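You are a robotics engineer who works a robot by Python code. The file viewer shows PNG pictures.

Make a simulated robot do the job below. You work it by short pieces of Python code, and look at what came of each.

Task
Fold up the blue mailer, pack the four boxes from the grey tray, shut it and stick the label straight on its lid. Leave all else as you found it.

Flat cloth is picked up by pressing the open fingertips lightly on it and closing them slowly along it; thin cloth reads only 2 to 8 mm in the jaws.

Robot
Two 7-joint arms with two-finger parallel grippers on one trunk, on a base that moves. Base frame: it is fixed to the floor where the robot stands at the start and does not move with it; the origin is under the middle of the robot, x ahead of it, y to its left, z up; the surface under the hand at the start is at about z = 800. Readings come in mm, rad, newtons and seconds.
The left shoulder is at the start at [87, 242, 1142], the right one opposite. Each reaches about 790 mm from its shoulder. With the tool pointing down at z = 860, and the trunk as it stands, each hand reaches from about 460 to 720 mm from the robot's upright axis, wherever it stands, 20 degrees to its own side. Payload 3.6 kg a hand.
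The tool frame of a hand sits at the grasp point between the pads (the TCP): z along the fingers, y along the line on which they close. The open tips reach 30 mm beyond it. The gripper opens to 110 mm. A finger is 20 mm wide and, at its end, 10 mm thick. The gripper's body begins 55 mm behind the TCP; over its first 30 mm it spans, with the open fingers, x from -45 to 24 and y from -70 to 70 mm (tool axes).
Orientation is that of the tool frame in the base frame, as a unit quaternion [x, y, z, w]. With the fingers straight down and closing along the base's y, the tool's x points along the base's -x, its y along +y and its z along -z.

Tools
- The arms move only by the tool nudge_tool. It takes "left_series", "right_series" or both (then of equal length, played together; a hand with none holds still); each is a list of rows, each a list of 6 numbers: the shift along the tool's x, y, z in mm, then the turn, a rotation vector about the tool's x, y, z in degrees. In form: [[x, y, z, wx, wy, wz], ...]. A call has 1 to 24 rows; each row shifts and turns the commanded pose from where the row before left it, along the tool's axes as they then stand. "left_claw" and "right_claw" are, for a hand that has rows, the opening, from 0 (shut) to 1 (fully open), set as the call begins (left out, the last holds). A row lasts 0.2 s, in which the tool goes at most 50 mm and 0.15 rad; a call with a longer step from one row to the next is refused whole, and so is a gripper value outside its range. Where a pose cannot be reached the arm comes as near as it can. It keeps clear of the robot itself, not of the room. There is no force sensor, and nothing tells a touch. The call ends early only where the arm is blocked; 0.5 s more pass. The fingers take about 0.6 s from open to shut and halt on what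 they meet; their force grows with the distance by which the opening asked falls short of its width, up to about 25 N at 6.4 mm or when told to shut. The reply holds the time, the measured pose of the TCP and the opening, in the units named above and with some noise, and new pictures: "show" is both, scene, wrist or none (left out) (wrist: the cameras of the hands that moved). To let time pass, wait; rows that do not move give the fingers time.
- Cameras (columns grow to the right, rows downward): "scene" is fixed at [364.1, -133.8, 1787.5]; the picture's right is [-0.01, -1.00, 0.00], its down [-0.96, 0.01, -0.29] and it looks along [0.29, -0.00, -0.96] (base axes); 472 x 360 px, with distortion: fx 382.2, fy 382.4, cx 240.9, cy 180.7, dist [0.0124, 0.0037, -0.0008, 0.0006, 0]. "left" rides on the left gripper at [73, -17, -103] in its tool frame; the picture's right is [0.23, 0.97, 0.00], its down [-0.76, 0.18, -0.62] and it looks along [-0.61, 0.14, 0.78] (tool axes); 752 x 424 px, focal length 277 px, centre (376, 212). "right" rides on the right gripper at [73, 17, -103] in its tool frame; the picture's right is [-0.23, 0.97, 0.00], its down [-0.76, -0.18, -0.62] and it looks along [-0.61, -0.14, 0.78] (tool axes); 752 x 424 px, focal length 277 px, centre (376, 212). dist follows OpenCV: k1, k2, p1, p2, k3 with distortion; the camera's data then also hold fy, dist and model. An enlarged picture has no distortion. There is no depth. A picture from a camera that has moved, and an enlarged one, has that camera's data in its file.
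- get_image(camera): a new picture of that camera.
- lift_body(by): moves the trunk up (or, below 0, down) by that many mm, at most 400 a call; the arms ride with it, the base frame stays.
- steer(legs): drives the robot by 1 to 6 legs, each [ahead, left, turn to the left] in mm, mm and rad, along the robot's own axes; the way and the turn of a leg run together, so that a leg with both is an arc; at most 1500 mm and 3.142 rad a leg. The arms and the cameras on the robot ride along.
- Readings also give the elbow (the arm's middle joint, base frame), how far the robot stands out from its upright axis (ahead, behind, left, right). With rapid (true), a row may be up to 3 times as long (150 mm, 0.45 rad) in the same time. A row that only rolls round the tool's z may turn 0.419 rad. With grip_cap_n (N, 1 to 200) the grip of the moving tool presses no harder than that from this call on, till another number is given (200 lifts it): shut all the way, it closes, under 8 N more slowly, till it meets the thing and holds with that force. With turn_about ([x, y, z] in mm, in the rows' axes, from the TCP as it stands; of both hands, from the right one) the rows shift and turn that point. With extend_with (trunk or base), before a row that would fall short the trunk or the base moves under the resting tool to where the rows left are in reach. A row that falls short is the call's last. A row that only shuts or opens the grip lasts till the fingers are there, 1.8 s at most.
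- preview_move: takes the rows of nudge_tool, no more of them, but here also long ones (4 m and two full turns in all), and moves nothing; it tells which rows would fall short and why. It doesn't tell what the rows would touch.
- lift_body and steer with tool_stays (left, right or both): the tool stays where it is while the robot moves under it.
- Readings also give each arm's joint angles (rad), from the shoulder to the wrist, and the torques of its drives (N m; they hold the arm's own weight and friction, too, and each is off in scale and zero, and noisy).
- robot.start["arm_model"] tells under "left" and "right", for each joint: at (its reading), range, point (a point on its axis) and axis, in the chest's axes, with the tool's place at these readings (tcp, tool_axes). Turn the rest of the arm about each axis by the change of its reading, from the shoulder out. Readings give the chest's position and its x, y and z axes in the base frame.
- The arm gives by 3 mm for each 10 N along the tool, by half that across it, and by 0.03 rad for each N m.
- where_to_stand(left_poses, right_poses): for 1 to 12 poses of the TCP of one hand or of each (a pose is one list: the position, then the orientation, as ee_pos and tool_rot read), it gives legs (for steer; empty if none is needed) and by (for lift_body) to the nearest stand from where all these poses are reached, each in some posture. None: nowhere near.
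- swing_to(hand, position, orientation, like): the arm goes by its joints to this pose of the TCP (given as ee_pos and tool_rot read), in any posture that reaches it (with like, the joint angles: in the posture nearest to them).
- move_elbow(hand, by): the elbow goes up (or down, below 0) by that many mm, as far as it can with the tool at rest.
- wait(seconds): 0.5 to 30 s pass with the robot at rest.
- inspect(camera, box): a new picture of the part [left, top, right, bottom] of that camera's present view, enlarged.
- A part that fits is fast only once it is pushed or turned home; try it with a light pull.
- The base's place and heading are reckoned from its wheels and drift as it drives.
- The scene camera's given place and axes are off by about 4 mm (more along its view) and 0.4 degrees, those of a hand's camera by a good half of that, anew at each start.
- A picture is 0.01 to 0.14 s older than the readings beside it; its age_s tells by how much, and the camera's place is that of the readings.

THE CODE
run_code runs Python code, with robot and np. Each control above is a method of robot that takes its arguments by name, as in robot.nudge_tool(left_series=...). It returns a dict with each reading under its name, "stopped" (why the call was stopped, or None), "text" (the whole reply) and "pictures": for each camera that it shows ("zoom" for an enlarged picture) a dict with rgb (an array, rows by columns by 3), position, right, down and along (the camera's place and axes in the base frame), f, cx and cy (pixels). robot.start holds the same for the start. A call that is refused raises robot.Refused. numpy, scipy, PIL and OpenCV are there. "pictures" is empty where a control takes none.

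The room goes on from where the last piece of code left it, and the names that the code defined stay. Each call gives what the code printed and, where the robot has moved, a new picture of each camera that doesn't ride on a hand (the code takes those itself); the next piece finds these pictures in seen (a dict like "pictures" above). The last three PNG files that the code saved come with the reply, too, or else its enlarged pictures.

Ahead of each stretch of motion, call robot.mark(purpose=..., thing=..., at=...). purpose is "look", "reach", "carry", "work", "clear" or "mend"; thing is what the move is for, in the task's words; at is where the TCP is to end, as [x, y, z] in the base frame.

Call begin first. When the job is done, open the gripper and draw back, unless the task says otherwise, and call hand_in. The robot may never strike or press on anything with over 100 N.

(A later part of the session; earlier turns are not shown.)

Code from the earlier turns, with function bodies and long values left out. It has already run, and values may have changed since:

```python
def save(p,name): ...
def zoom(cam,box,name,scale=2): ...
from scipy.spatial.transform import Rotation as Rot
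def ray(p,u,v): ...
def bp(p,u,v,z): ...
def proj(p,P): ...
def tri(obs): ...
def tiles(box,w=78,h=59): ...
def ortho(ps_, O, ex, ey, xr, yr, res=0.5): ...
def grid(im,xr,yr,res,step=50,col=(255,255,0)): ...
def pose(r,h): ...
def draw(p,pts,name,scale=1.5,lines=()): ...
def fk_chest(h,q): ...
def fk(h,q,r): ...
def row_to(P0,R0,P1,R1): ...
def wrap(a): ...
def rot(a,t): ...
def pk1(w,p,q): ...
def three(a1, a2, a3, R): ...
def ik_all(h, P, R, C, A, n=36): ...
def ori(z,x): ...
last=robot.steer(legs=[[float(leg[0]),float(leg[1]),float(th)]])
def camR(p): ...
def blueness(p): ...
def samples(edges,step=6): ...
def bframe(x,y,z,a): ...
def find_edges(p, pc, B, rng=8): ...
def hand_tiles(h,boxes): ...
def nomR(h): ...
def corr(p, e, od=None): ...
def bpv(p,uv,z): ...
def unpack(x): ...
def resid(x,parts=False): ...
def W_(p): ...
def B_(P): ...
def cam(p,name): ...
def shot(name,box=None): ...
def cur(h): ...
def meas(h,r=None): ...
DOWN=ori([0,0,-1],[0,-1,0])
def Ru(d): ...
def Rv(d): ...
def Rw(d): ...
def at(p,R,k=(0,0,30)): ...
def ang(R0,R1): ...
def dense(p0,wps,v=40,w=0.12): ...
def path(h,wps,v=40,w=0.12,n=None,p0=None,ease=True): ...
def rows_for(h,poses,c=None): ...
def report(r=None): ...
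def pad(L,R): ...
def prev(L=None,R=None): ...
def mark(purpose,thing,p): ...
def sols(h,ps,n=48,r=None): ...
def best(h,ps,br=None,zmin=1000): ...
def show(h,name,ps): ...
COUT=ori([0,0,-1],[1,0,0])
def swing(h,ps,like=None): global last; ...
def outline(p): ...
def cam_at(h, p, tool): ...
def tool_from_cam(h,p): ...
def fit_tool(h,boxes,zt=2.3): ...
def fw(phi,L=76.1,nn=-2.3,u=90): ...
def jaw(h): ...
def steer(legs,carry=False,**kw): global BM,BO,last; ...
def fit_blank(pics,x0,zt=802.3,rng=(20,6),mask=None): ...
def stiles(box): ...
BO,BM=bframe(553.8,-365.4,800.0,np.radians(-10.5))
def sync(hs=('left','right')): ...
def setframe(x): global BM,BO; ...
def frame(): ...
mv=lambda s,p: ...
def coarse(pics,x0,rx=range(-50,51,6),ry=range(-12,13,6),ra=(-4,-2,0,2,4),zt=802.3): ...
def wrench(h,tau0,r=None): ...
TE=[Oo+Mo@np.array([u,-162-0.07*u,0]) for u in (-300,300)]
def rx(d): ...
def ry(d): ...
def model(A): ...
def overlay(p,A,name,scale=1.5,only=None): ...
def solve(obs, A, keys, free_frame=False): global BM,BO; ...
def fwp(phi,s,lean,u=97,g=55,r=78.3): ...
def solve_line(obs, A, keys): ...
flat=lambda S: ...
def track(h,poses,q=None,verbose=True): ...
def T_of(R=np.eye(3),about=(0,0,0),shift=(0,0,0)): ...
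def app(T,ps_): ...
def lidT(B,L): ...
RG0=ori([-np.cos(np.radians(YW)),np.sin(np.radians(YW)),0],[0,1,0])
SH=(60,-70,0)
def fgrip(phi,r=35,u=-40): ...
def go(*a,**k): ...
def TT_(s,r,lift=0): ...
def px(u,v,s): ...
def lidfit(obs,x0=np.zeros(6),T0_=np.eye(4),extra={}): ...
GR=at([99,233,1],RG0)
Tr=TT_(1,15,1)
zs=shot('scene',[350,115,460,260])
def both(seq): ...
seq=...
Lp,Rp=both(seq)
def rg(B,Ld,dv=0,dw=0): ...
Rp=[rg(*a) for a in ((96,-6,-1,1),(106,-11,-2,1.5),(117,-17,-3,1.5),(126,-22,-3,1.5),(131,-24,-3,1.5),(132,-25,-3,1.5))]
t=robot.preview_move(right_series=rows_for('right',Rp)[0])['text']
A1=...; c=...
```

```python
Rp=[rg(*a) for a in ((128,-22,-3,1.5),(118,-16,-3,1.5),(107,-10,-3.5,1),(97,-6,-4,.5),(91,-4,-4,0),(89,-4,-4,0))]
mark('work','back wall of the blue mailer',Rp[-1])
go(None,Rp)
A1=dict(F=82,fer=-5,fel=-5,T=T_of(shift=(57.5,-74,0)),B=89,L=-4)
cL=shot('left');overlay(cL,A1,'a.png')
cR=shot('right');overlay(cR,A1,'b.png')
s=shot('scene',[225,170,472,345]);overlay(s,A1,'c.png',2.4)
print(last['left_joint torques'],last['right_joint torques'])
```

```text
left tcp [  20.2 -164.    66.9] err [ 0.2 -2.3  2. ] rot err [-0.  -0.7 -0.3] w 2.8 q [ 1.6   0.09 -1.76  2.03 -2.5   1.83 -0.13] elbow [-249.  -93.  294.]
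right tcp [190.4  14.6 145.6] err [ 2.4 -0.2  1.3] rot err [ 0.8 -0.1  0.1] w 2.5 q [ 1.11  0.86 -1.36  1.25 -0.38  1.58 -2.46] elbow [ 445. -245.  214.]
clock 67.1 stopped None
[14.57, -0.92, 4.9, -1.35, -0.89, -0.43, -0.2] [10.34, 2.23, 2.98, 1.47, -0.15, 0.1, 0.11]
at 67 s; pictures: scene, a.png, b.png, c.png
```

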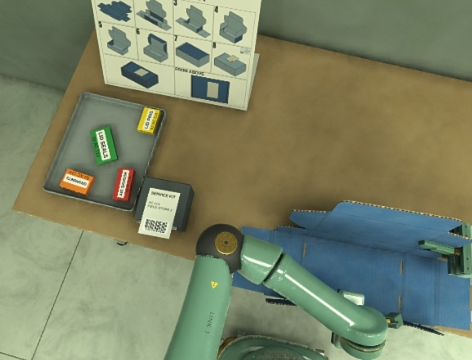

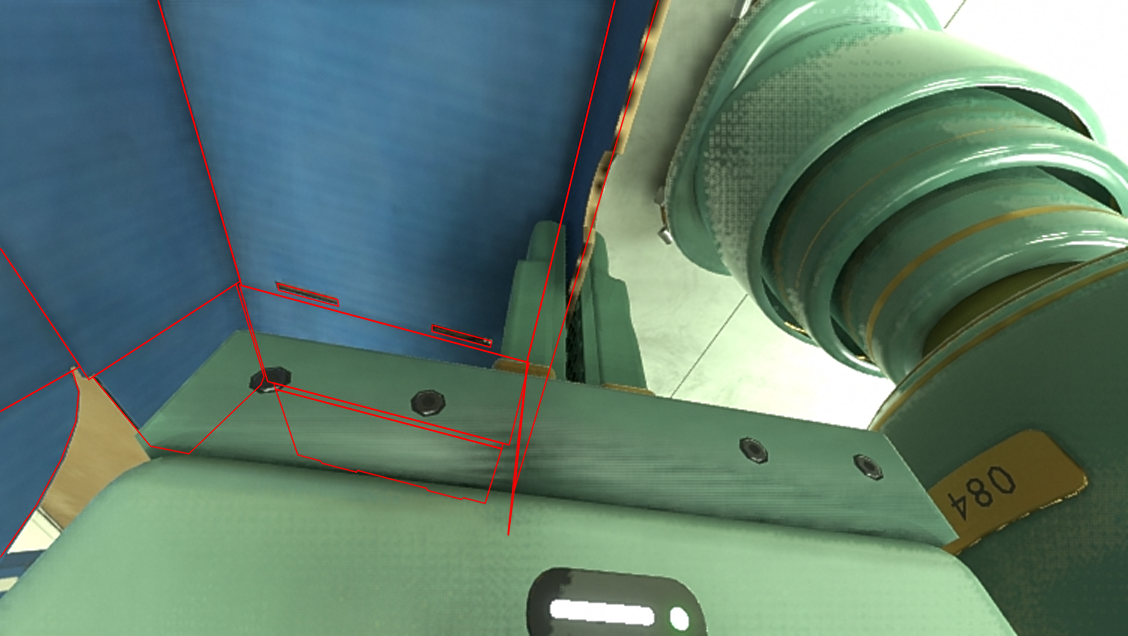

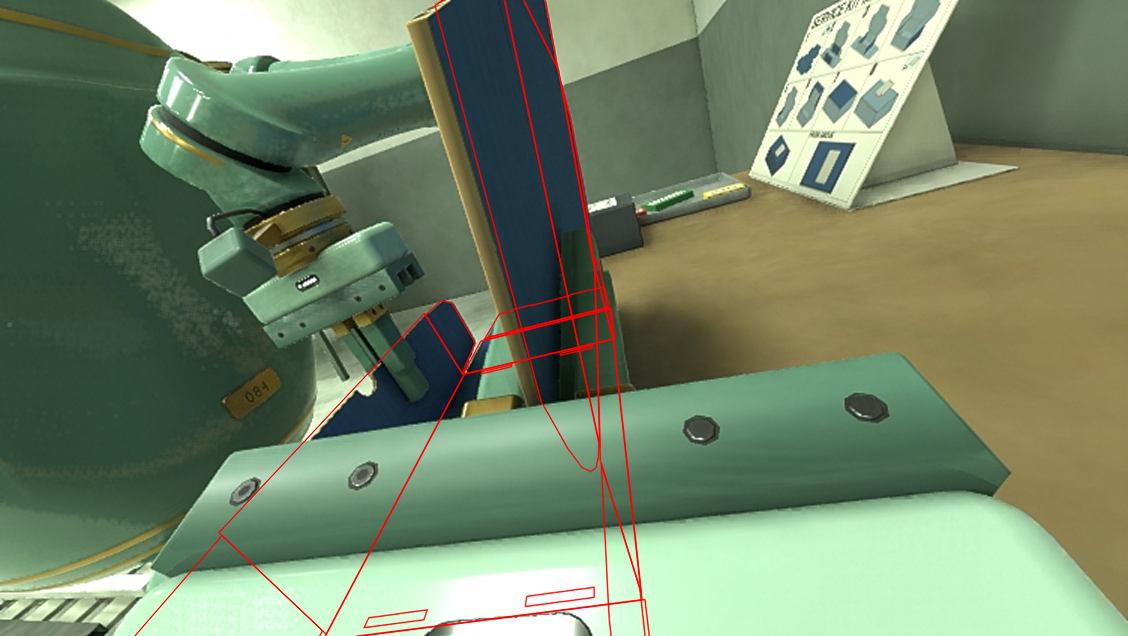

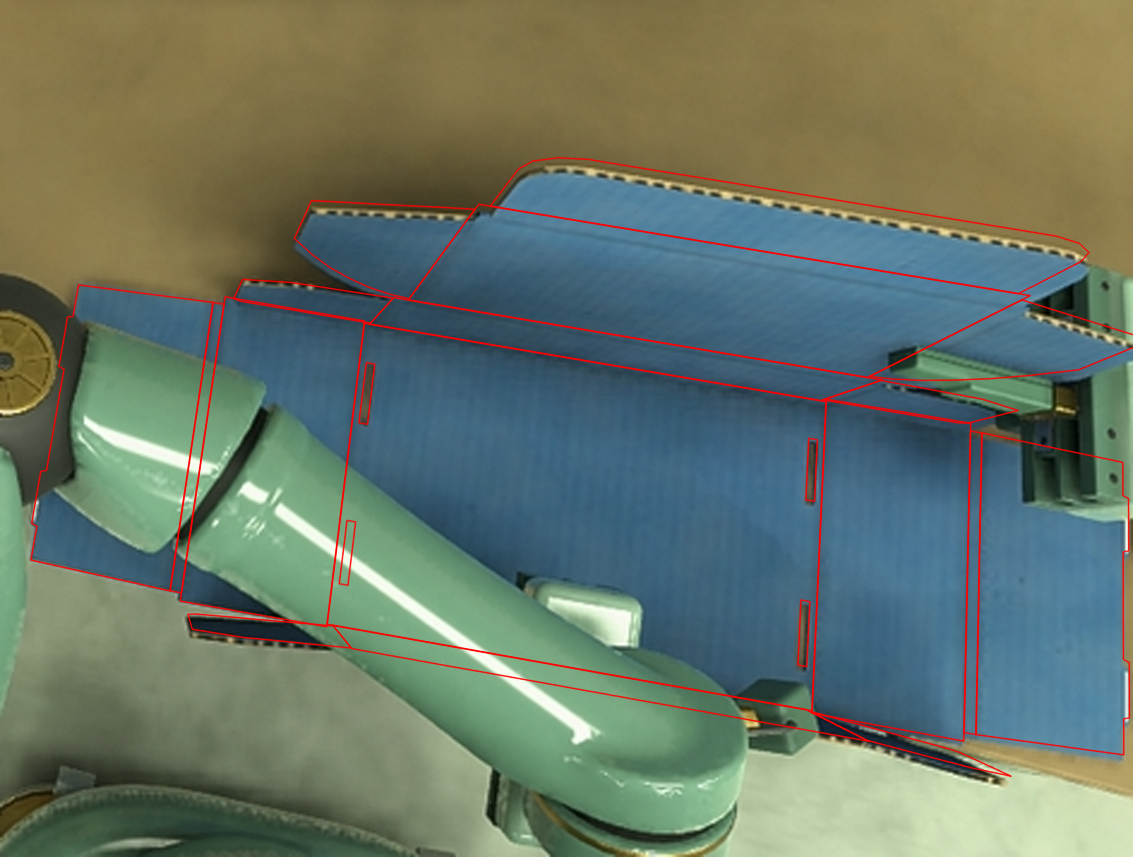

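```python
o=W_([57.5,-74,0]);setframe([o[0],o[1],frame()[2]])
def rg(B,Ld,dv=0,dw=0,du=0): return app(T_of(shift=(2.5+du,dv,dw))@lidT(B,Ld),GR)
print(cur('right')[0],rg(89,-4)[0],'table edge',[B_(p).round() for p in TE])
def boxpts(x,y,z,st=8):
    g=[np.linspace(a,b_,max(2,int(abs(b_-a)/st)+1)) for a,b_ in (x,y,z)]
    P=np.array(np.meshgrid(*g,indexing='ij')).reshape(3,-1).T
    m=np.zeros(len(P),bool)
    for i,(a,b_) in enumerate((x,y,z)): m|=np.isclose(P[:,i],a)|np.isclose(P[:,i],b_)
    return P[m]
def sph(c,r,n=150):
    i=np.arange(n)+.5;ph=np.arccos(1-2*i/n);th=np.pi*(1+5**.5)*i
    return np.array(c)+r*np.stack([np.cos(th)*np.sin(ph),np.sin(th)*np.sin(ph),np.cos(ph)],1)
def hand_parts(h,g):
    s=-1 if h=='left' else 1;P={}
    for sy,nm in ((1,'f+'),(-1,'f-')):
        P[nm]=np.vstack([boxpts((-10,10),(sy*g/2,sy*(g/2+10)),(10,30),4),boxpts((-10,10),(sy*g/2,sy*(g/2+16)),(-55,10),4)])
    P['body']=np.vstack([boxpts((-24,24),(-max(63,g/2+15),max(63,g/2+15)),(-105,-55)),boxpts((-45,-24),(-28,28),(-100,-58))])
    P['cam']=sph((82,s*19,-114),30,80)
    P['wrist']=np.vstack([sph((0,0,-135),44),sph((0,0,-190),56)])
    return P
from matplotlib.path import Path as MP
def polydist(Q,poly):
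    n=np.cross(poly[1]-poly[0],poly[2]-poly[1])
    if np.linalg.norm(n)<1e-6: n=np.cross(poly[2]-poly[0],poly[3]-poly[2])
    n/=np.linalg.norm(n);a=(poly[1]-poly[0])/np.linalg.norm(poly[1]-poly[0]);b_=np.cross(n,a)
    q=(Q-poly[0])@np.stack([a,b_],1);p=(poly-poly[0])@np.stack([a,b_],1);dn=np.abs((Q-poly[0])@n)
    ins=MP(p).contains_points(q);d2=np.full(len(Q),1e9)
    for i in range(len(p)):
        e=p[(i+1)%len(p)]-p[i];t=np.clip((q-p[i])@e/(e@e+1e-9),0,1);d2=np.minimum(d2,((q-p[i]-t[:,None]*e)**2).sum(1))
    return np.where(ins,dn,np.sqrt(dn**2+d2))
```

```text
[130.4778  88.787  144.2734] [130.4778  88.787  144.2734] table edge [array([-361.,  -38.,    0.]), array([239., -81.,   0.])]
Traceback (most recent call last):
  File "code56", line 22, in <module>
    from matplotlib.path import Path as MP
ModuleNotFoundError: No module named 'matplotlib'
at 67 s; pictures: none, as the robot has not moved
```

```python
def inside(p,q):
    c=np.zeros(len(q),bool)
    for i in range(len(p)):
        a,b_=p[i],p[(i+1)%len(p)]
        c^=((a[1]>q[:,1])!=(b_[1]>q[:,1]))&(q[:,0]<(b_[0]-a[0])*(q[:,1]-a[1])/(b_[1]-a[1]+1e-12)+a[0])
    return c
def polydist(Q,poly):
    n=sum(np.cross(poly[i]-poly[0],poly[i+1]-poly[0]) for i in range(1,len(poly)-1))
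    n=n/np.linalg.norm(n);a=(poly[1]-poly[0])/np.linalg.norm(poly[1]-poly[0]);b_=np.cross(n,a)
    q=(Q-poly[0])@np.stack([a,b_],1);p=(poly-poly[0])@np.stack([a,b_],1);dn=np.abs((Q-poly[0])@n)
    ins=inside(p,q);d2=np.full(len(Q),1e9)
    for i in range(len(p)):
        e=p[(i+1)%len(p)]-p[i];t=np.clip((q-p[i])@e/(e@e+1e-9),0,1);d2=np.minimum(d2,((q-p[i]-t[:,None]*e)**2).sum(1))
    return np.where(ins,dn,np.sqrt(dn**2+d2))
Od,Md=bframe(500.5,-360.3,800,np.radians(-9.7))
DISP=[Od+Md@np.array(p,float) for p in ((-496,75,65),(-377,75,65),(-377,-35,65),(-496,-35,65))]
LAB=[Od+Md@np.array(p,float) for p in ((-476,50,65),(-399,50,65),(-399,-71,65),(-476,-71,65))]
def scene_polys(A):
    m={k_:v for k_,v in model(A).items() if not k_.startswith('slot')}
    D=np.array([B_(p) for p in DISP]);m['disp']=D;m['label']=np.array([B_(p) for p in LAB])
    for i in range(4): m['disp%d'%i]=np.array([D[i],D[(i+1)%4],D[(i+1)%4]*[1,1,0],D[i]*[1,1,0]])
    a,b_=B_(TE[0]),B_(TE[1]);e=(b_-a);n=np.array([-e[1],e[0],0]);m['table']=np.array([a-e,b_+e*.3,b_+e*.3+n,a-e+n])
    return m
def clear(h,ps_,g,A,lim=14,skip=(),elbow=None):
    m=scene_polys(A);out=[];parts={k_:ps_[0]+v@ps_[1].T for k_,v in hand_parts(h,g).items()}
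    if elbow is not None:
        wr=ps_[0]-190*ps_[1][:,2];parts['fore']=np.vstack([sph(wr+(elbow-wr)*t,46,60) for t in np.linspace(.1,1,8)])
    for pn,Q in parts.items():
        for k_,poly in m.items():
            if k_ in skip: continue
            d=polydist(Q,poly).min()
            if d<lim: out.append(f'{pn}/{k_}:{d:.0f}')
    return out
def check(h,poses,g,As,lim=14,skip=(),q=None,every=1):
    tr=track(h,poses,q,False)
    for i,(ps_,t) in enumerate(zip(poses,tr)):
        if i%every and i!=len(poses)-1: continue
        A_=As[i] if isinstance(As,list) else As;g_=g[i] if isinstance(g,list) else g
        print(i,(ps_[0]+ps_[1][:,2]*30).round(),'q',None if t is None else t[0].round(1),'m',None if t is None else round(t[1],2),' '.join(clear(h,ps_,g_,A_,lim,skip,None if t is None else B_(t[2]))))
    return tr[-1][0] if tr[-1] is not None else None
AB=dict(F=73,fer=-5,fel=-5,B=89,L=-2)
def ear_pt(side,fb,th,r,w,wall=90,extra=0):
    # tip centre of the shut gripper that pushes an ear standing at th; side +1 right, fb +1 back
    t=np.radians(th);e=np.array([side*np.cos(t),-fb*np.sin(t)]);n=np.array([side*np.sin(t),fb*np.cos(t)])
    C=np.array([side*125.5,fb*(81.7+w/np.tan(np.radians(wall)))])
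    return np.array([*(C+r*e+(2.5+10*(abs(np.sin(t))+abs(np.cos(t)))+extra)*n),w])
P0=[at([-46,-98,88],Ru(8)@COUT),at([-120,-112,98],Ru(3)@COUT),at([-178,-136,80],COUT),at([-182,-136,32],COUT)]
ths=[0,25,50,75,100,120,140,155,165]
P1=[at(ear_pt(-1,-1,th,55,28,73),COUT) for th in ths]
q=check('left',P0,20,AB)
q=check('left',P1,0,[dict(AB,fel=th) for th in ths],q=q)
def lean(out,near,yaw,side=-1): return Rot.from_rotvec(np.radians([near,side*out,0])).as_matrix()@Rw(yaw)@DOWN
P2=[at([-200,-15,45],lean(20,0,80)),at([-226,50,50],lean(40,0,60)),at([-226,95,50],lean(48,0,55)),at([-200,104,48],lean(48,0,55))]
q=check('left',P2,0,dict(AB,fel=75),q=q)
sw=[(15,48,0,55),(35,46,5,48),(55,40,12,38),(75,32,17,28),(95,24,20,18),(115,17,21,10),(135,12,22,5),(150,10,22,0),(160,10,22,0)]
P3=[at(ear_pt(-1,1,th,60,45),lean(a,b_,c_)) for th,a,b_,c_ in sw]
q=check('left',P3,0,[dict(AB,fel=75,bel=s_[0]) for s_ in sw],q=q,lim=20)
```

```text
0 [-46. -98.  88.] q [ 1.7  0.1 -1.7  2.1 -2.4  1.9 -0.1] m 0.39 f+/F:10
1 [-120. -112.   98.] q [ 1.7  0.4 -1.6  2.3 -2.4  1.9 -0.2] m 0.18 
2 [-178. -136.   80.] q [ 1.6  0.6 -1.6  2.5 -2.4  1.9 -0.2] m 0.01 f-/fel:13
3 [-182. -136.   32.] q [ 1.5  0.6 -1.8  2.5 -2.5  1.8 -0.2] m 0.05 f-/fel:3
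0 [-180. -103.   28.] q [ 1.6  0.6 -1.8  2.4 -2.5  1.8 -0.3] m 0.16 f+/fel:1 f-/fel:0
1 [-182.  -81.   28.] q [ 1.6  0.6 -1.8  2.3 -2.4  1.7 -0.3] m 0.22 f+/fel:0 f-/fel:0
2 [-174.  -59.   28.] q [ 1.6  0.6 -1.8  2.2 -2.4  1.7 -0.4] m 0.31 f+/fel:0 f-/fel:0
3 [-154.  -41.   28.] q [ 1.6  0.5 -1.7  2.1 -2.4  1.7 -0.4] m 0.41 f+/fel:2 f-/fel:0
4 [-130.  -34.   28.] q [ 1.6  0.4 -1.7  2.  -2.4  1.8 -0.5] m 0.48 f+/fel:2 f-/fel:4
5 [-112.  -35.   28.] q [ 1.5  0.4 -1.7  2.  -2.4  1.8 -0.5] m 0.47 f+/fel:1 f-/fel:6
6 [-94. -42.  28.] q [ 1.5  0.3 -1.7  2.  -2.4  1.8 -0.4] m 0.45 f+/fel:1 f-/fel:8
7 [-82. -53.  28.] q [ 1.5  0.3 -1.6  2.  -2.4  1.9 -0.4] m 0.42 f+/fel:1 f-/fel:10
8 [-76. -62.  28.] q [ 1.5  0.3 -1.6  2.  -2.5  1.9 -0.4] m 0.4 f+/fel:1 f-/fel:10
0 [-200.  -15.   45.] q [ 1.3  0.9 -1.4  2.2 -2.2  1.5 -0.9] m 0.34 
1 [-226.   50.   50.] q [ 1.1  1.  -1.2  1.9 -1.8  1.2 -1.7] m 0.64 
2 [-226.   95.   50.] q [ 1.1  0.9 -1.1  1.6 -1.6  1.2 -2.1] m 0.89 
3 [-200.  104.   48.] q [ 1.1  0.8 -1.1  1.6 -1.6  1.2 -2. ] m 0.92 f+/bel:7
0 [-187.   80.   45.] q [ 1.   0.9 -1.1  1.7 -1.7  1.2 -1.9] m 0.81 f+/bel:0 f-/bel:7
1 [-184.   61.   45.] q [ 1.   0.9 -1.   1.9 -1.8  1.1 -1.9] m 0.64 f+/bel:4 f-/bel:7 body/dl:18
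2 [-173.   42.   45.] q [ 1.   0.9 -1.1  2.1 -2.1  1.  -1.8] m 0.44 f+/bel:7 f-/bel:5
3 [-155.   28.   45.] q [ 1.1  0.9 -1.3  2.2 -2.5  1.2 -1.7] m 0.31 f+/bel:8 f-/bel:2
4 [-134.   21.   45.] q [ 1.4  0.8 -1.6  2.2 -2.7  1.3 -1.5] m 0.2 f+/bel:11 f-/bel:2
5 [-114.   21.   45.] q [ 1.7  0.6 -1.9  2.2 -2.7  1.3 -1.5] m 0.21 f+/fel:18 f+/bel:14 f-/bel:5
6 [-95.  28.  45.] q [ 1.8  0.4 -2.   2.1 -2.6  1.3 -1.5] m 0.27 f+/bel:12 f-/bel:4
7 [-82.  38.  45.] q [ 1.8  0.3 -2.   2.  -2.5  1.3 -1.6] m 0.34 f+/bel:9 f-/bel:4
8 [-74.  47.  45.] q [ 1.8  0.3 -2.   2.  -2.5  1.3 -1.6] m 0.36 f+/bel:7 f-/bel:4
at 67 s; pictures: none, as the robot has not moved
```

```python
Lp=path('left',[at([-38,-89,50],Ru(9)@COUT),at([-46,-99,88],Ru(8)@COUT),at([-70,-104,97],Ru(5)@COUT)],v=22)
mark('clear','front wall of the blue mailer',Lp[-1])
go([cur('left')]+Lp,None,lc=0.3,quiet=True)
Lp=path('left',[at([-130,-116,98],Rv(6)@COUT),at([-176,-137,78],Rv(12)@COUT),at([-182,-134,34],Rv(12)@COUT)],v=32)
Lp+=[at(ear_pt(-1,-1,th,55,28,73),Rv(l)@COUT) for th,l in ((-20,11),(0,9),(25,6),(50,3),(75,0),(100,0),(120,0),(140,0),(155,0),(165,0))]
t=robot.preview_move(left_series=rows_for('left',Lp)[0])['text'];print(t)
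c=shot('left');overlay(c,AB,'a.png')
if 'every row' in t:
    mark('work','left front ear of the blue mailer',Lp[-1])
    go(Lp,None,lc=0.0)
    c=shot('left');overlay(c,dict(AB,fel=150,F=68),'b.png')
    s=shot('scene',[240,250,360,340]);overlay(s,dict(AB,fel=150,F=68),'c.png',2)
```

```text
every row is in reach
left tcp [-74.2 -61.   57.6] err [ 2.   0.7 -0.4] rot err [ 0.2 -0.1  0. ] w 0.1 q [ 1.58  0.24 -1.73  1.99 -2.36  1.76 -0.3 ] elbow [-356.  -24.  292.]
right tcp [133.2  90.2 146.3] err [2.7 1.4 2. ] rot err [ 1.4 -0.3 -0.3] w 3.7 q [ 1.11  0.86 -1.35  1.25 -0.38  1.57 -2.46] elbow [ 386. -171.  217.]
clock 72.8 stopped None
at 73 s; pictures: scene, a.png, b.png, c.png
```

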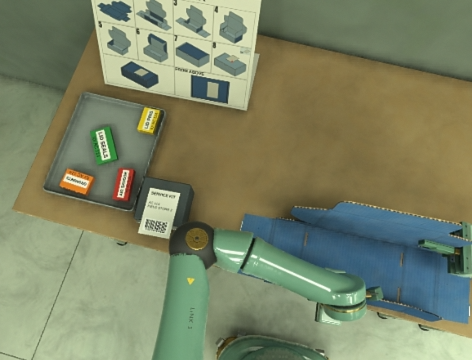

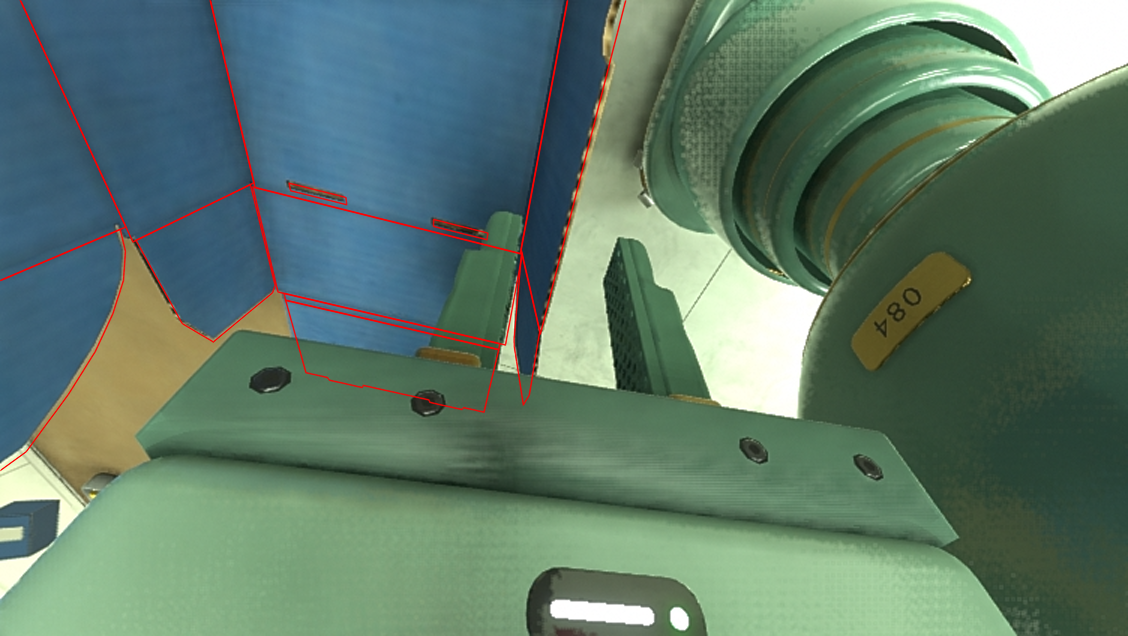

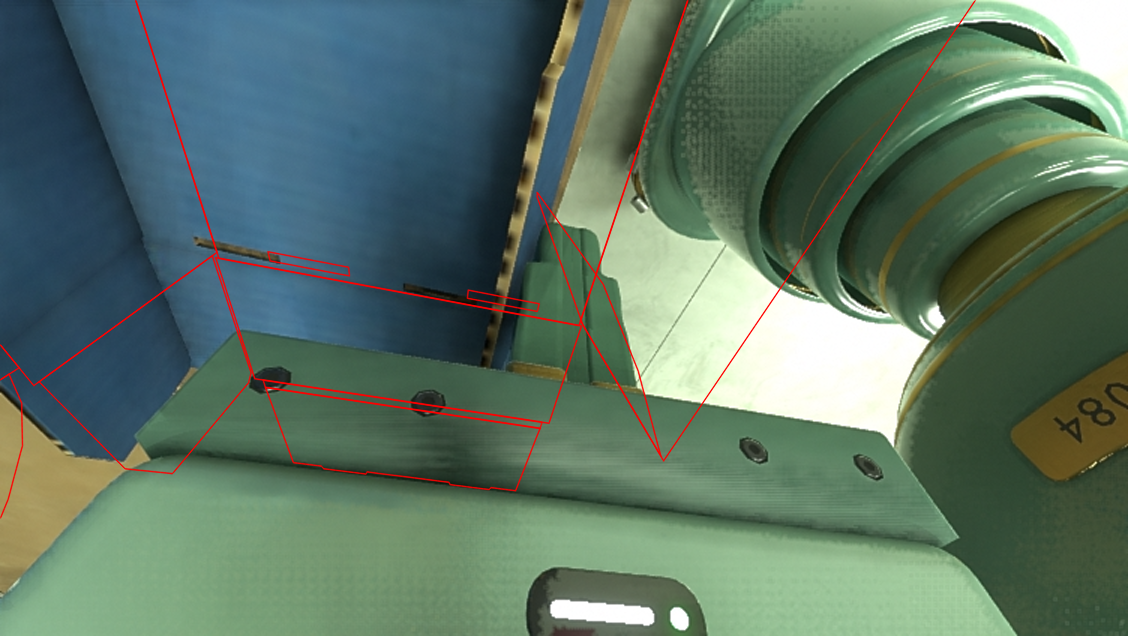

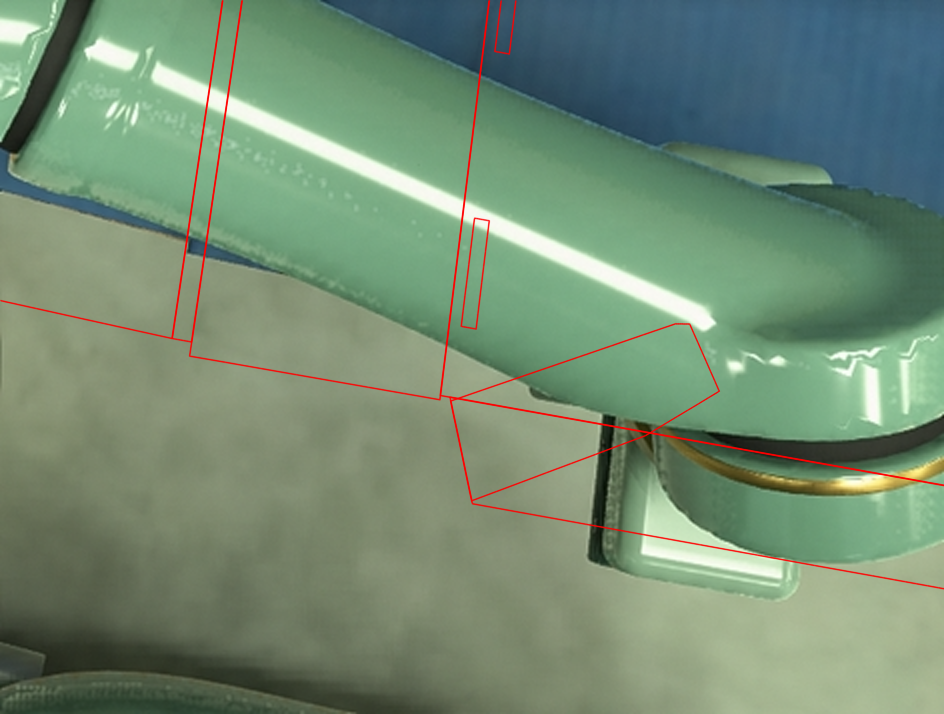

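```python
cL=shot('left');cR=shot('right');draw(cR,[],'a.png',1.5)
z=shot('right',[200,150,380,300]);draw(z,[],'b.png',1.5)
s=shot('scene',[225,190,472,345]);draw(s,[],'c.png',2.4)
f1=frame()
A2=solve([(cL,*px(194,238,1.5),'slotl1',3-3),(cL,*px(280,257,1.5),'slotl1',0)][1:]+[(cL,*px(405,284,1.5),'slotl-1',0),(cL,*px(545,70,1.5),'F',3+2)][:1],{'F':95},[],True)
print('shift',Md.T@(BO-np.array([f1[0],f1[1],800])));setframe(f1)
print(last['left_joint torques'],last['right_joint torques'])
```

```text
{} frame [ 442.  -405.9] -11.83 rms 0.3
shift [-2.7236 24.0224  0.    ]
[16.66, -1.2, 6.5, 1.51, -0.24, -0.14, -0.09] [10.34, 2.78, 2.84, 2.16, -0.11, 0.66, 0.37]
at 73 s; pictures: a.png, b.png, c.png
```

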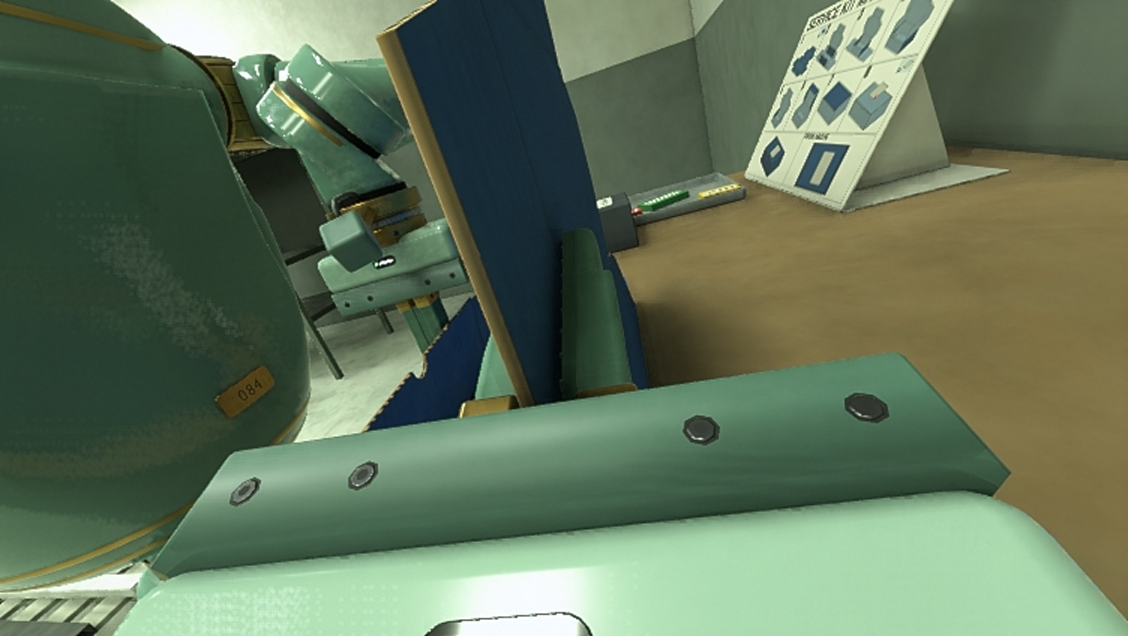

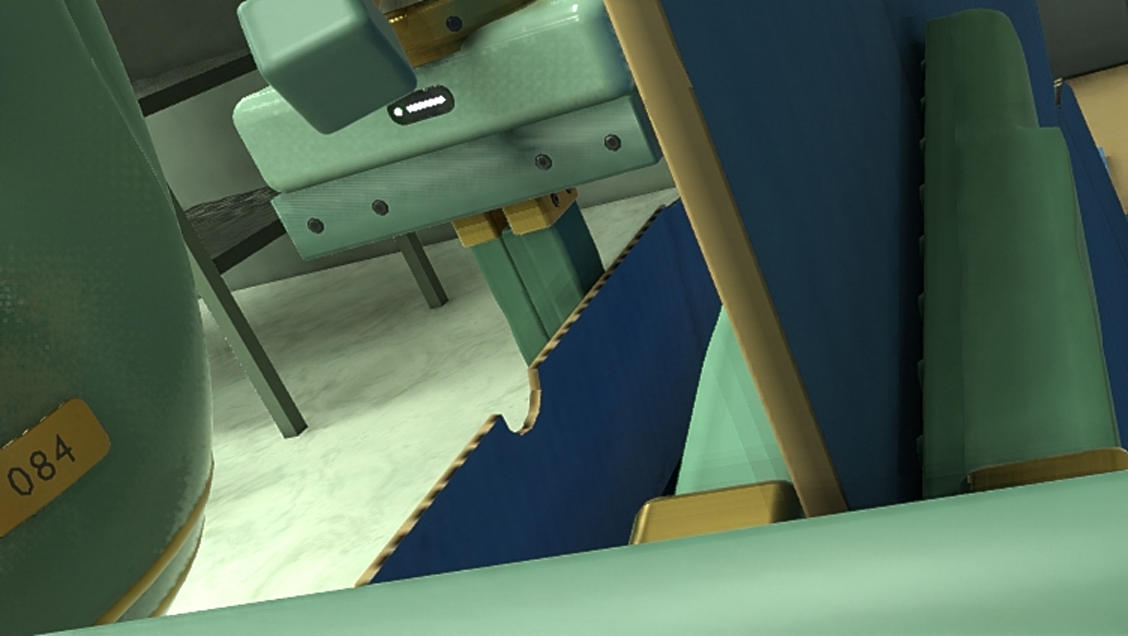

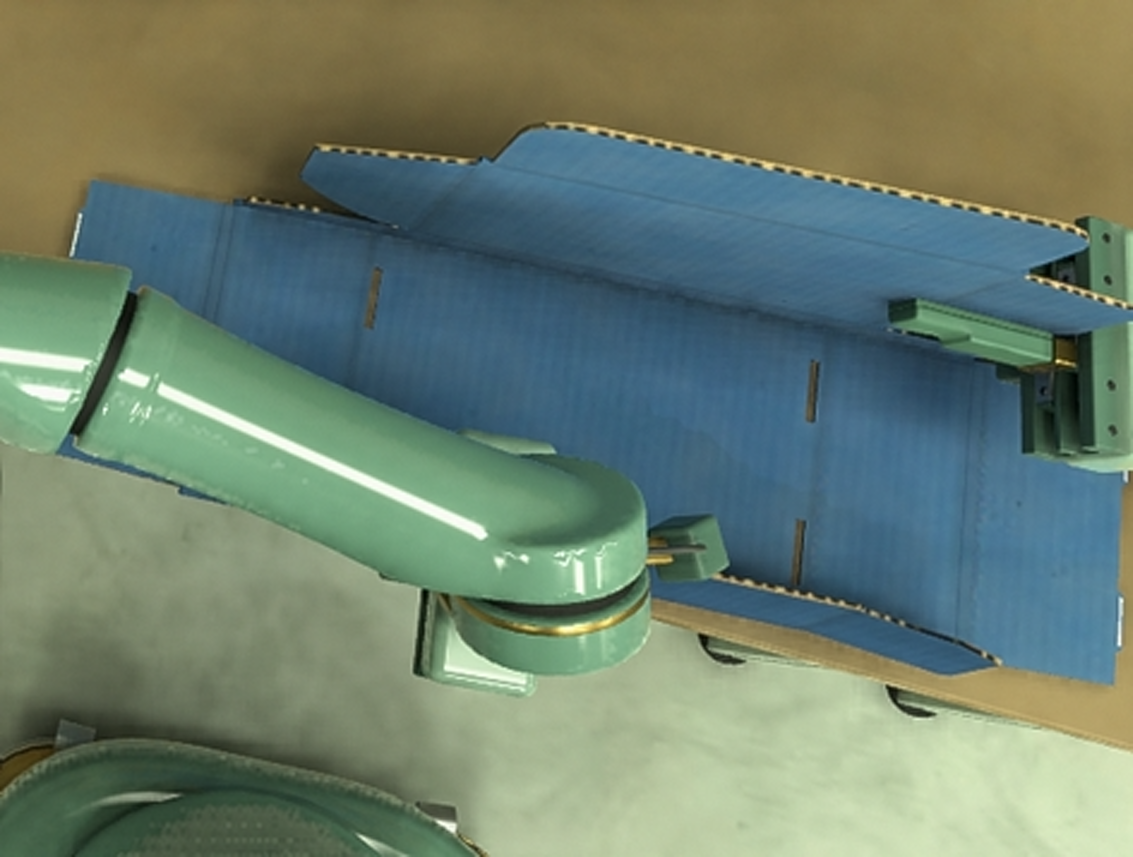

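```python
Lp=path('left',[at([-82,-95,32],COUT),at([-95,-122,45],COUT),at([-115,-122,85],COUT),at([-140,-105,100],COUT)],v=22)
prev(Lp)
mark('mend','left front ear of the blue mailer',Lp[-1])
go(Lp,None)
cL=shot('left');overlay(cL,AB,'a.png');cR=shot('right');overlay(cR,AB,'b.png')
s=shot('scene',[225,190,472,345]);overlay(s,AB,'c.png',2.4)
print(last['left_joint torques'],last['right_joint torques'])
```

```text
preview: every row is in reach
left tcp [-138.8 -105.5  127.9] err [ 1.2 -0.5 -2.1] rot err [ 0.2 -0.1  0. ] w 0.1 q [ 1.69  0.44 -1.62  2.34 -2.27  1.89 -0.24] elbow [-418.  -34.  326.]
right tcp [132.9  88.1 145.4] err [ 2.5 -0.7  1.1] rot err [ 1.  -0.2  0.1] w 2.7 q [ 1.11  0.86 -1.35  1.25 -0.38  1.58 -2.46] elbow [ 385. -169.  220.]
clock 74.8 stopped None
[15.85, -1.13, 5.07, -0.24, 0.05, 0.13, -0.13] [9.76, 2.91, 2.97, 1.25, -0.1, 0.37, 0.19]
at 75 s; pictures: scene, a.png, b.png, c.png
```

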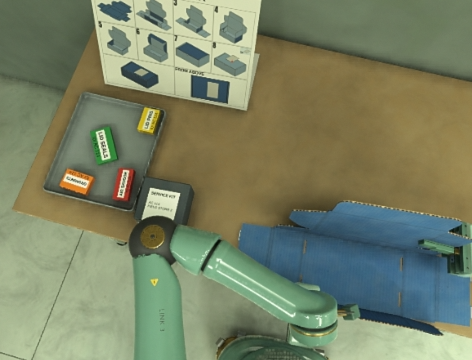

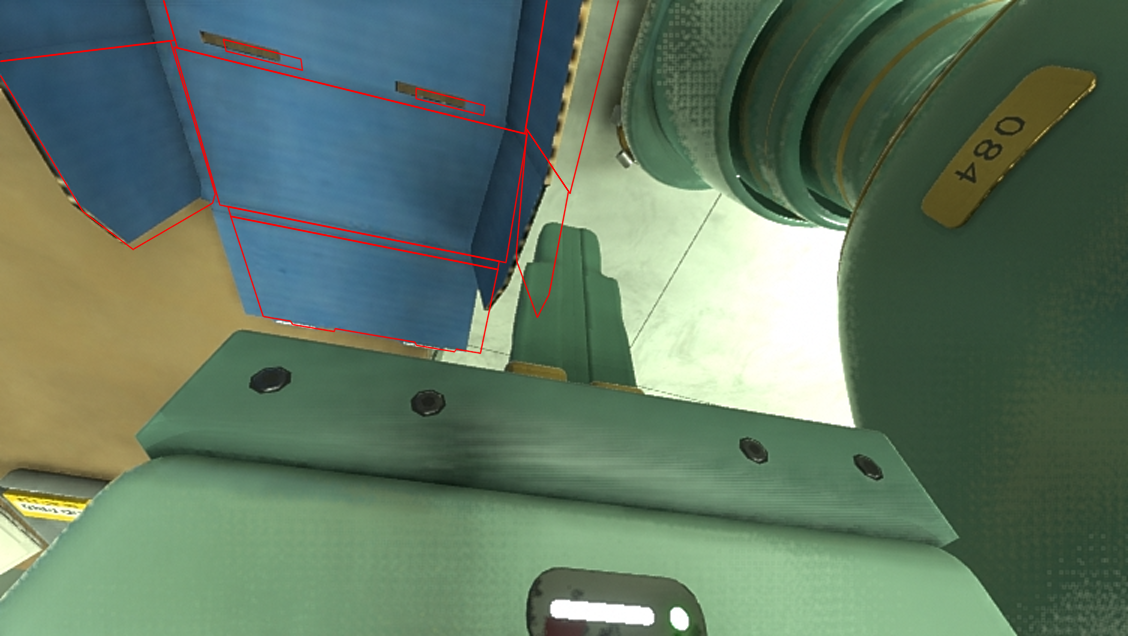

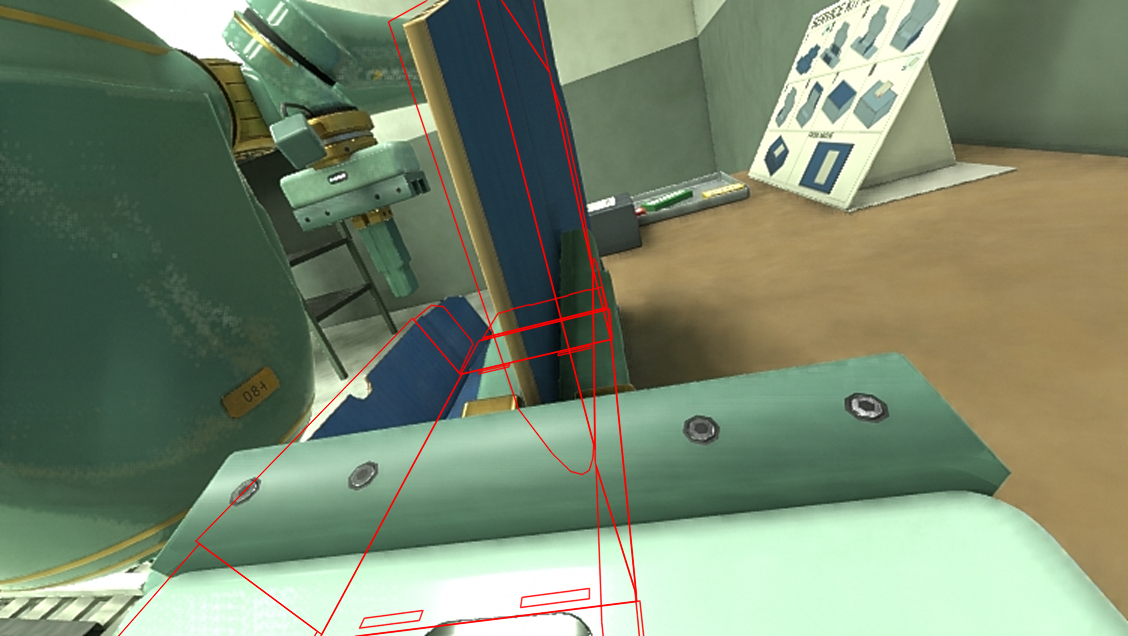

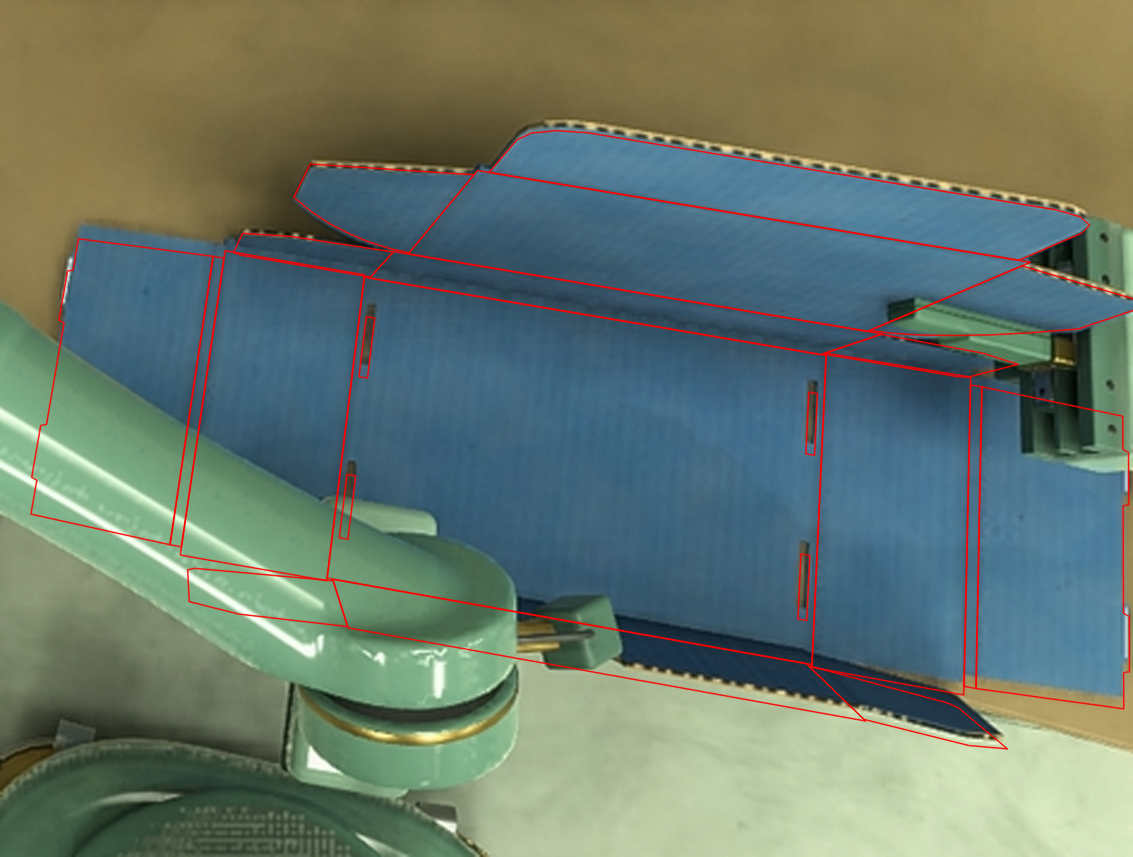

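```python
f1=frame()
AB2=solve([(cL,*px(201,32,1.5),'slotl1',3-3),(cL,*px(396,82,1.5),'slotl-1',0)][1:]+[(cL,*px(466,98,1.5),'slotl-1',3),(cL,*px(279,51,1.5),'slotl1',0),(cL,*px(248,316,1.5),'Il',10),(cL,*px(546,184,1.5),'F',4),(cL,*px(486,309,1.5),'fel',3),(cL,*px(128,246,1.5),'bel',3)],dict(AB,fel=5),['F','fel','B'],True)
print('shift',Md.T@(BO-np.array([f1[0],f1[1],800])));overlay(cL,AB2,'a.png')
def earT(side,fb,wall,th):
    return T_of(Ru(fb*wall),(0,fb*81.7,1))@T_of(Rv(-side*th),(side*125.5,0,1))
def egrip(wall,th,r=50,h=36):
    # left front ear, fingers pointing at the base crease
    return app(earT(-1,-1,wall,th),at([-125.5-r,-81.7-h,1],ori([0,1,0],[1,0,0])))
print(egrip(80,5))
P=[egrip(76,7,h=90),egrip(78,7)]+[egrip(80,th) for th in (30,60,90,115,130,145)]
q=check('left',P,[35,35]+[3]*6,[dict(AB2,F=80,fel=th) for th in (7,7,30,60,90,115,130,145)],skip=('fel',))
```

```text
{'F': 73.0, 'fel': 8.6, 'B': 95.6} frame [ 427.9 -406.9] -9.34 rms 0.5
shift [ 0.6841 10.261   0.    ]
(array([-175.3097,  -88.8692,   66.754 ]), array([[ 0.9962, -0.0872,  0.    ],
       [-0.0858, -0.9811,  0.1736],
       [-0.0151, -0.173 , -0.9848]]))
0 [-175.  -98.   90.] q [ 1.8  0.5 -1.8  2.5 -2.5  1.9 -0.2] m 0.0 
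1 [-175.  -83.   37.] q [ 1.6  0.5 -1.9  2.4 -2.6  1.8 -0.3] m 0.11 
2 [-169.  -63.   41.] q [ 1.8  0.5 -1.9  2.3 -2.5  1.6 -0.7] m 0.2 
3 [-150.  -45.   44.] q [ 1.8  0.4 -2.   2.2 -2.4  1.5 -1.2] m 0.29 
4 [-126.  -39.   45.] q [ 1.9  0.3 -2.   2.1 -2.3  1.5 -1.7] m 0.36 
5 [-104.  -43.   44.] q [ 1.9  0.2 -2.   2.1 -2.2  1.4 -2. ] m 0.4 
6 [-93. -50.  43.] q [ 2.   0.2 -2.1  2.1 -2.2  1.4 -2.2] m 0.41 
7 [-85. -60.  41.] q [ 2.   0.1 -2.1  2.1 -2.1  1.3 -2.4] m 0.41 f-/F:8
at 75 s; pictures: a.png
```

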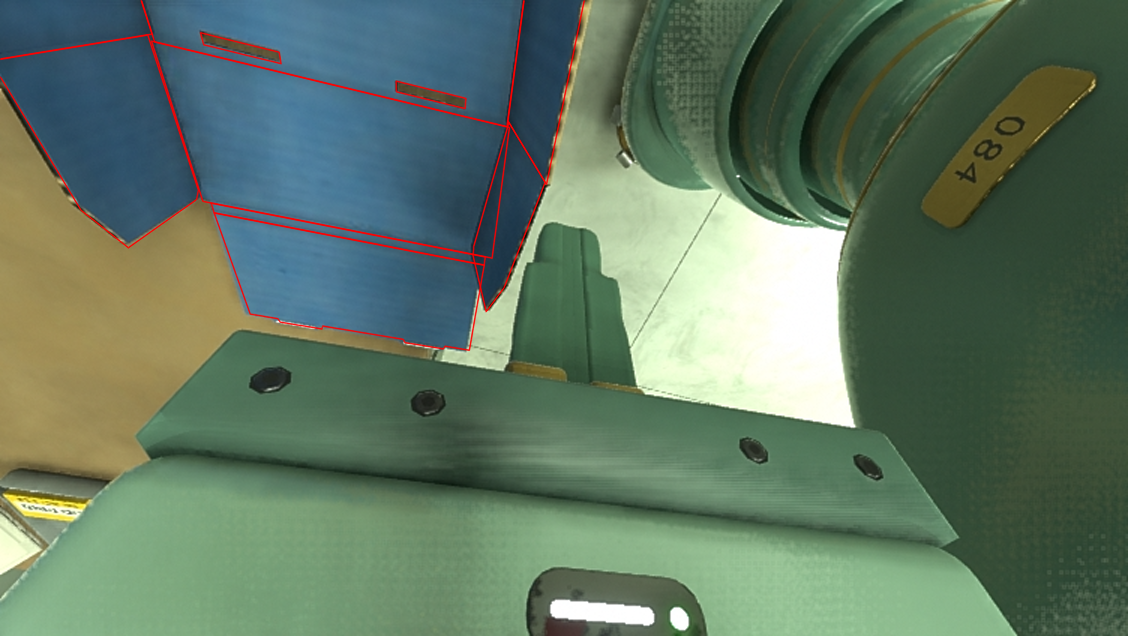

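```python
Lp=path('left',[egrip(82,7,h=92),egrip(77,8)],v=20)
prev(Lp)
mark('reach','left front ear of the blue mailer',Lp[-1])
go(Lp,None,lc=0.4,quiet=True)
g0=egrip(77,8);g0w=(W_(g0[0]),BM@g0[1])
o=W_([0,-9.5,0]);setframe([o[0],o[1],f1[2]+np.radians(0.1)])
g0=(B_(g0w[0]),BM.T@g0w[1])
Rnow=cur('right');Rdn=(Rnow[0]+[0,0,-4],Rnow[1])
Lp=[g0]*3+path('left',[egrip(80,10)],n=2,p0=g0)+[egrip(80,th) for th in list(np.arange(14,115,8.2))+[116]]
Rp=[Rnow]*5+[Rdn]
print(len(Lp));prev(Lp,Rp)
mark('work','left front ear of the blue mailer',Lp[-1])
go(Lp,Rp,lc=0.0)
AB=dict(F=80,fer=-5,fel=116,B=89,L=-2)
cL=shot('left');overlay(cL,AB,'a.png');cR=shot('right');overlay(cR,AB,'b.png')
s=shot('scene',[225,190,472,345]);overlay(s,AB,'c.png',2.4)
print(last['left_joint torques'],last['right_joint torques'])
```

```text
preview: every row is in reach
19
preview: every row is in reach
left tcp [-101.8  -49.7   73.1] err [ 1.8 -0.8 -0.7] rot err [ 0.   0.3 -0.2] w 2.4 q [ 1.97  0.2  -2.06  2.13 -2.19  1.36 -1.98] elbow [-351.  -24.  398.]
right tcp [132.2  87.1 145.5] err [ 2.3 -0.7  5.2] rot err [0.9 0.  0. ] w 2.7 q [ 1.11  0.86 -1.35  1.25 -0.38  1.58 -2.46] elbow [ 385. -167.  214.]
clock 80.8 stopped None
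[17.92, -0.02, 5.46, -0.97, -0.43, -0.21, -0.2] [6.43, 3.61, 0.09, 0.09, -1.28, -0.99, 0.1]
at 81 s; pictures: scene, a.png, b.png, c.png
```

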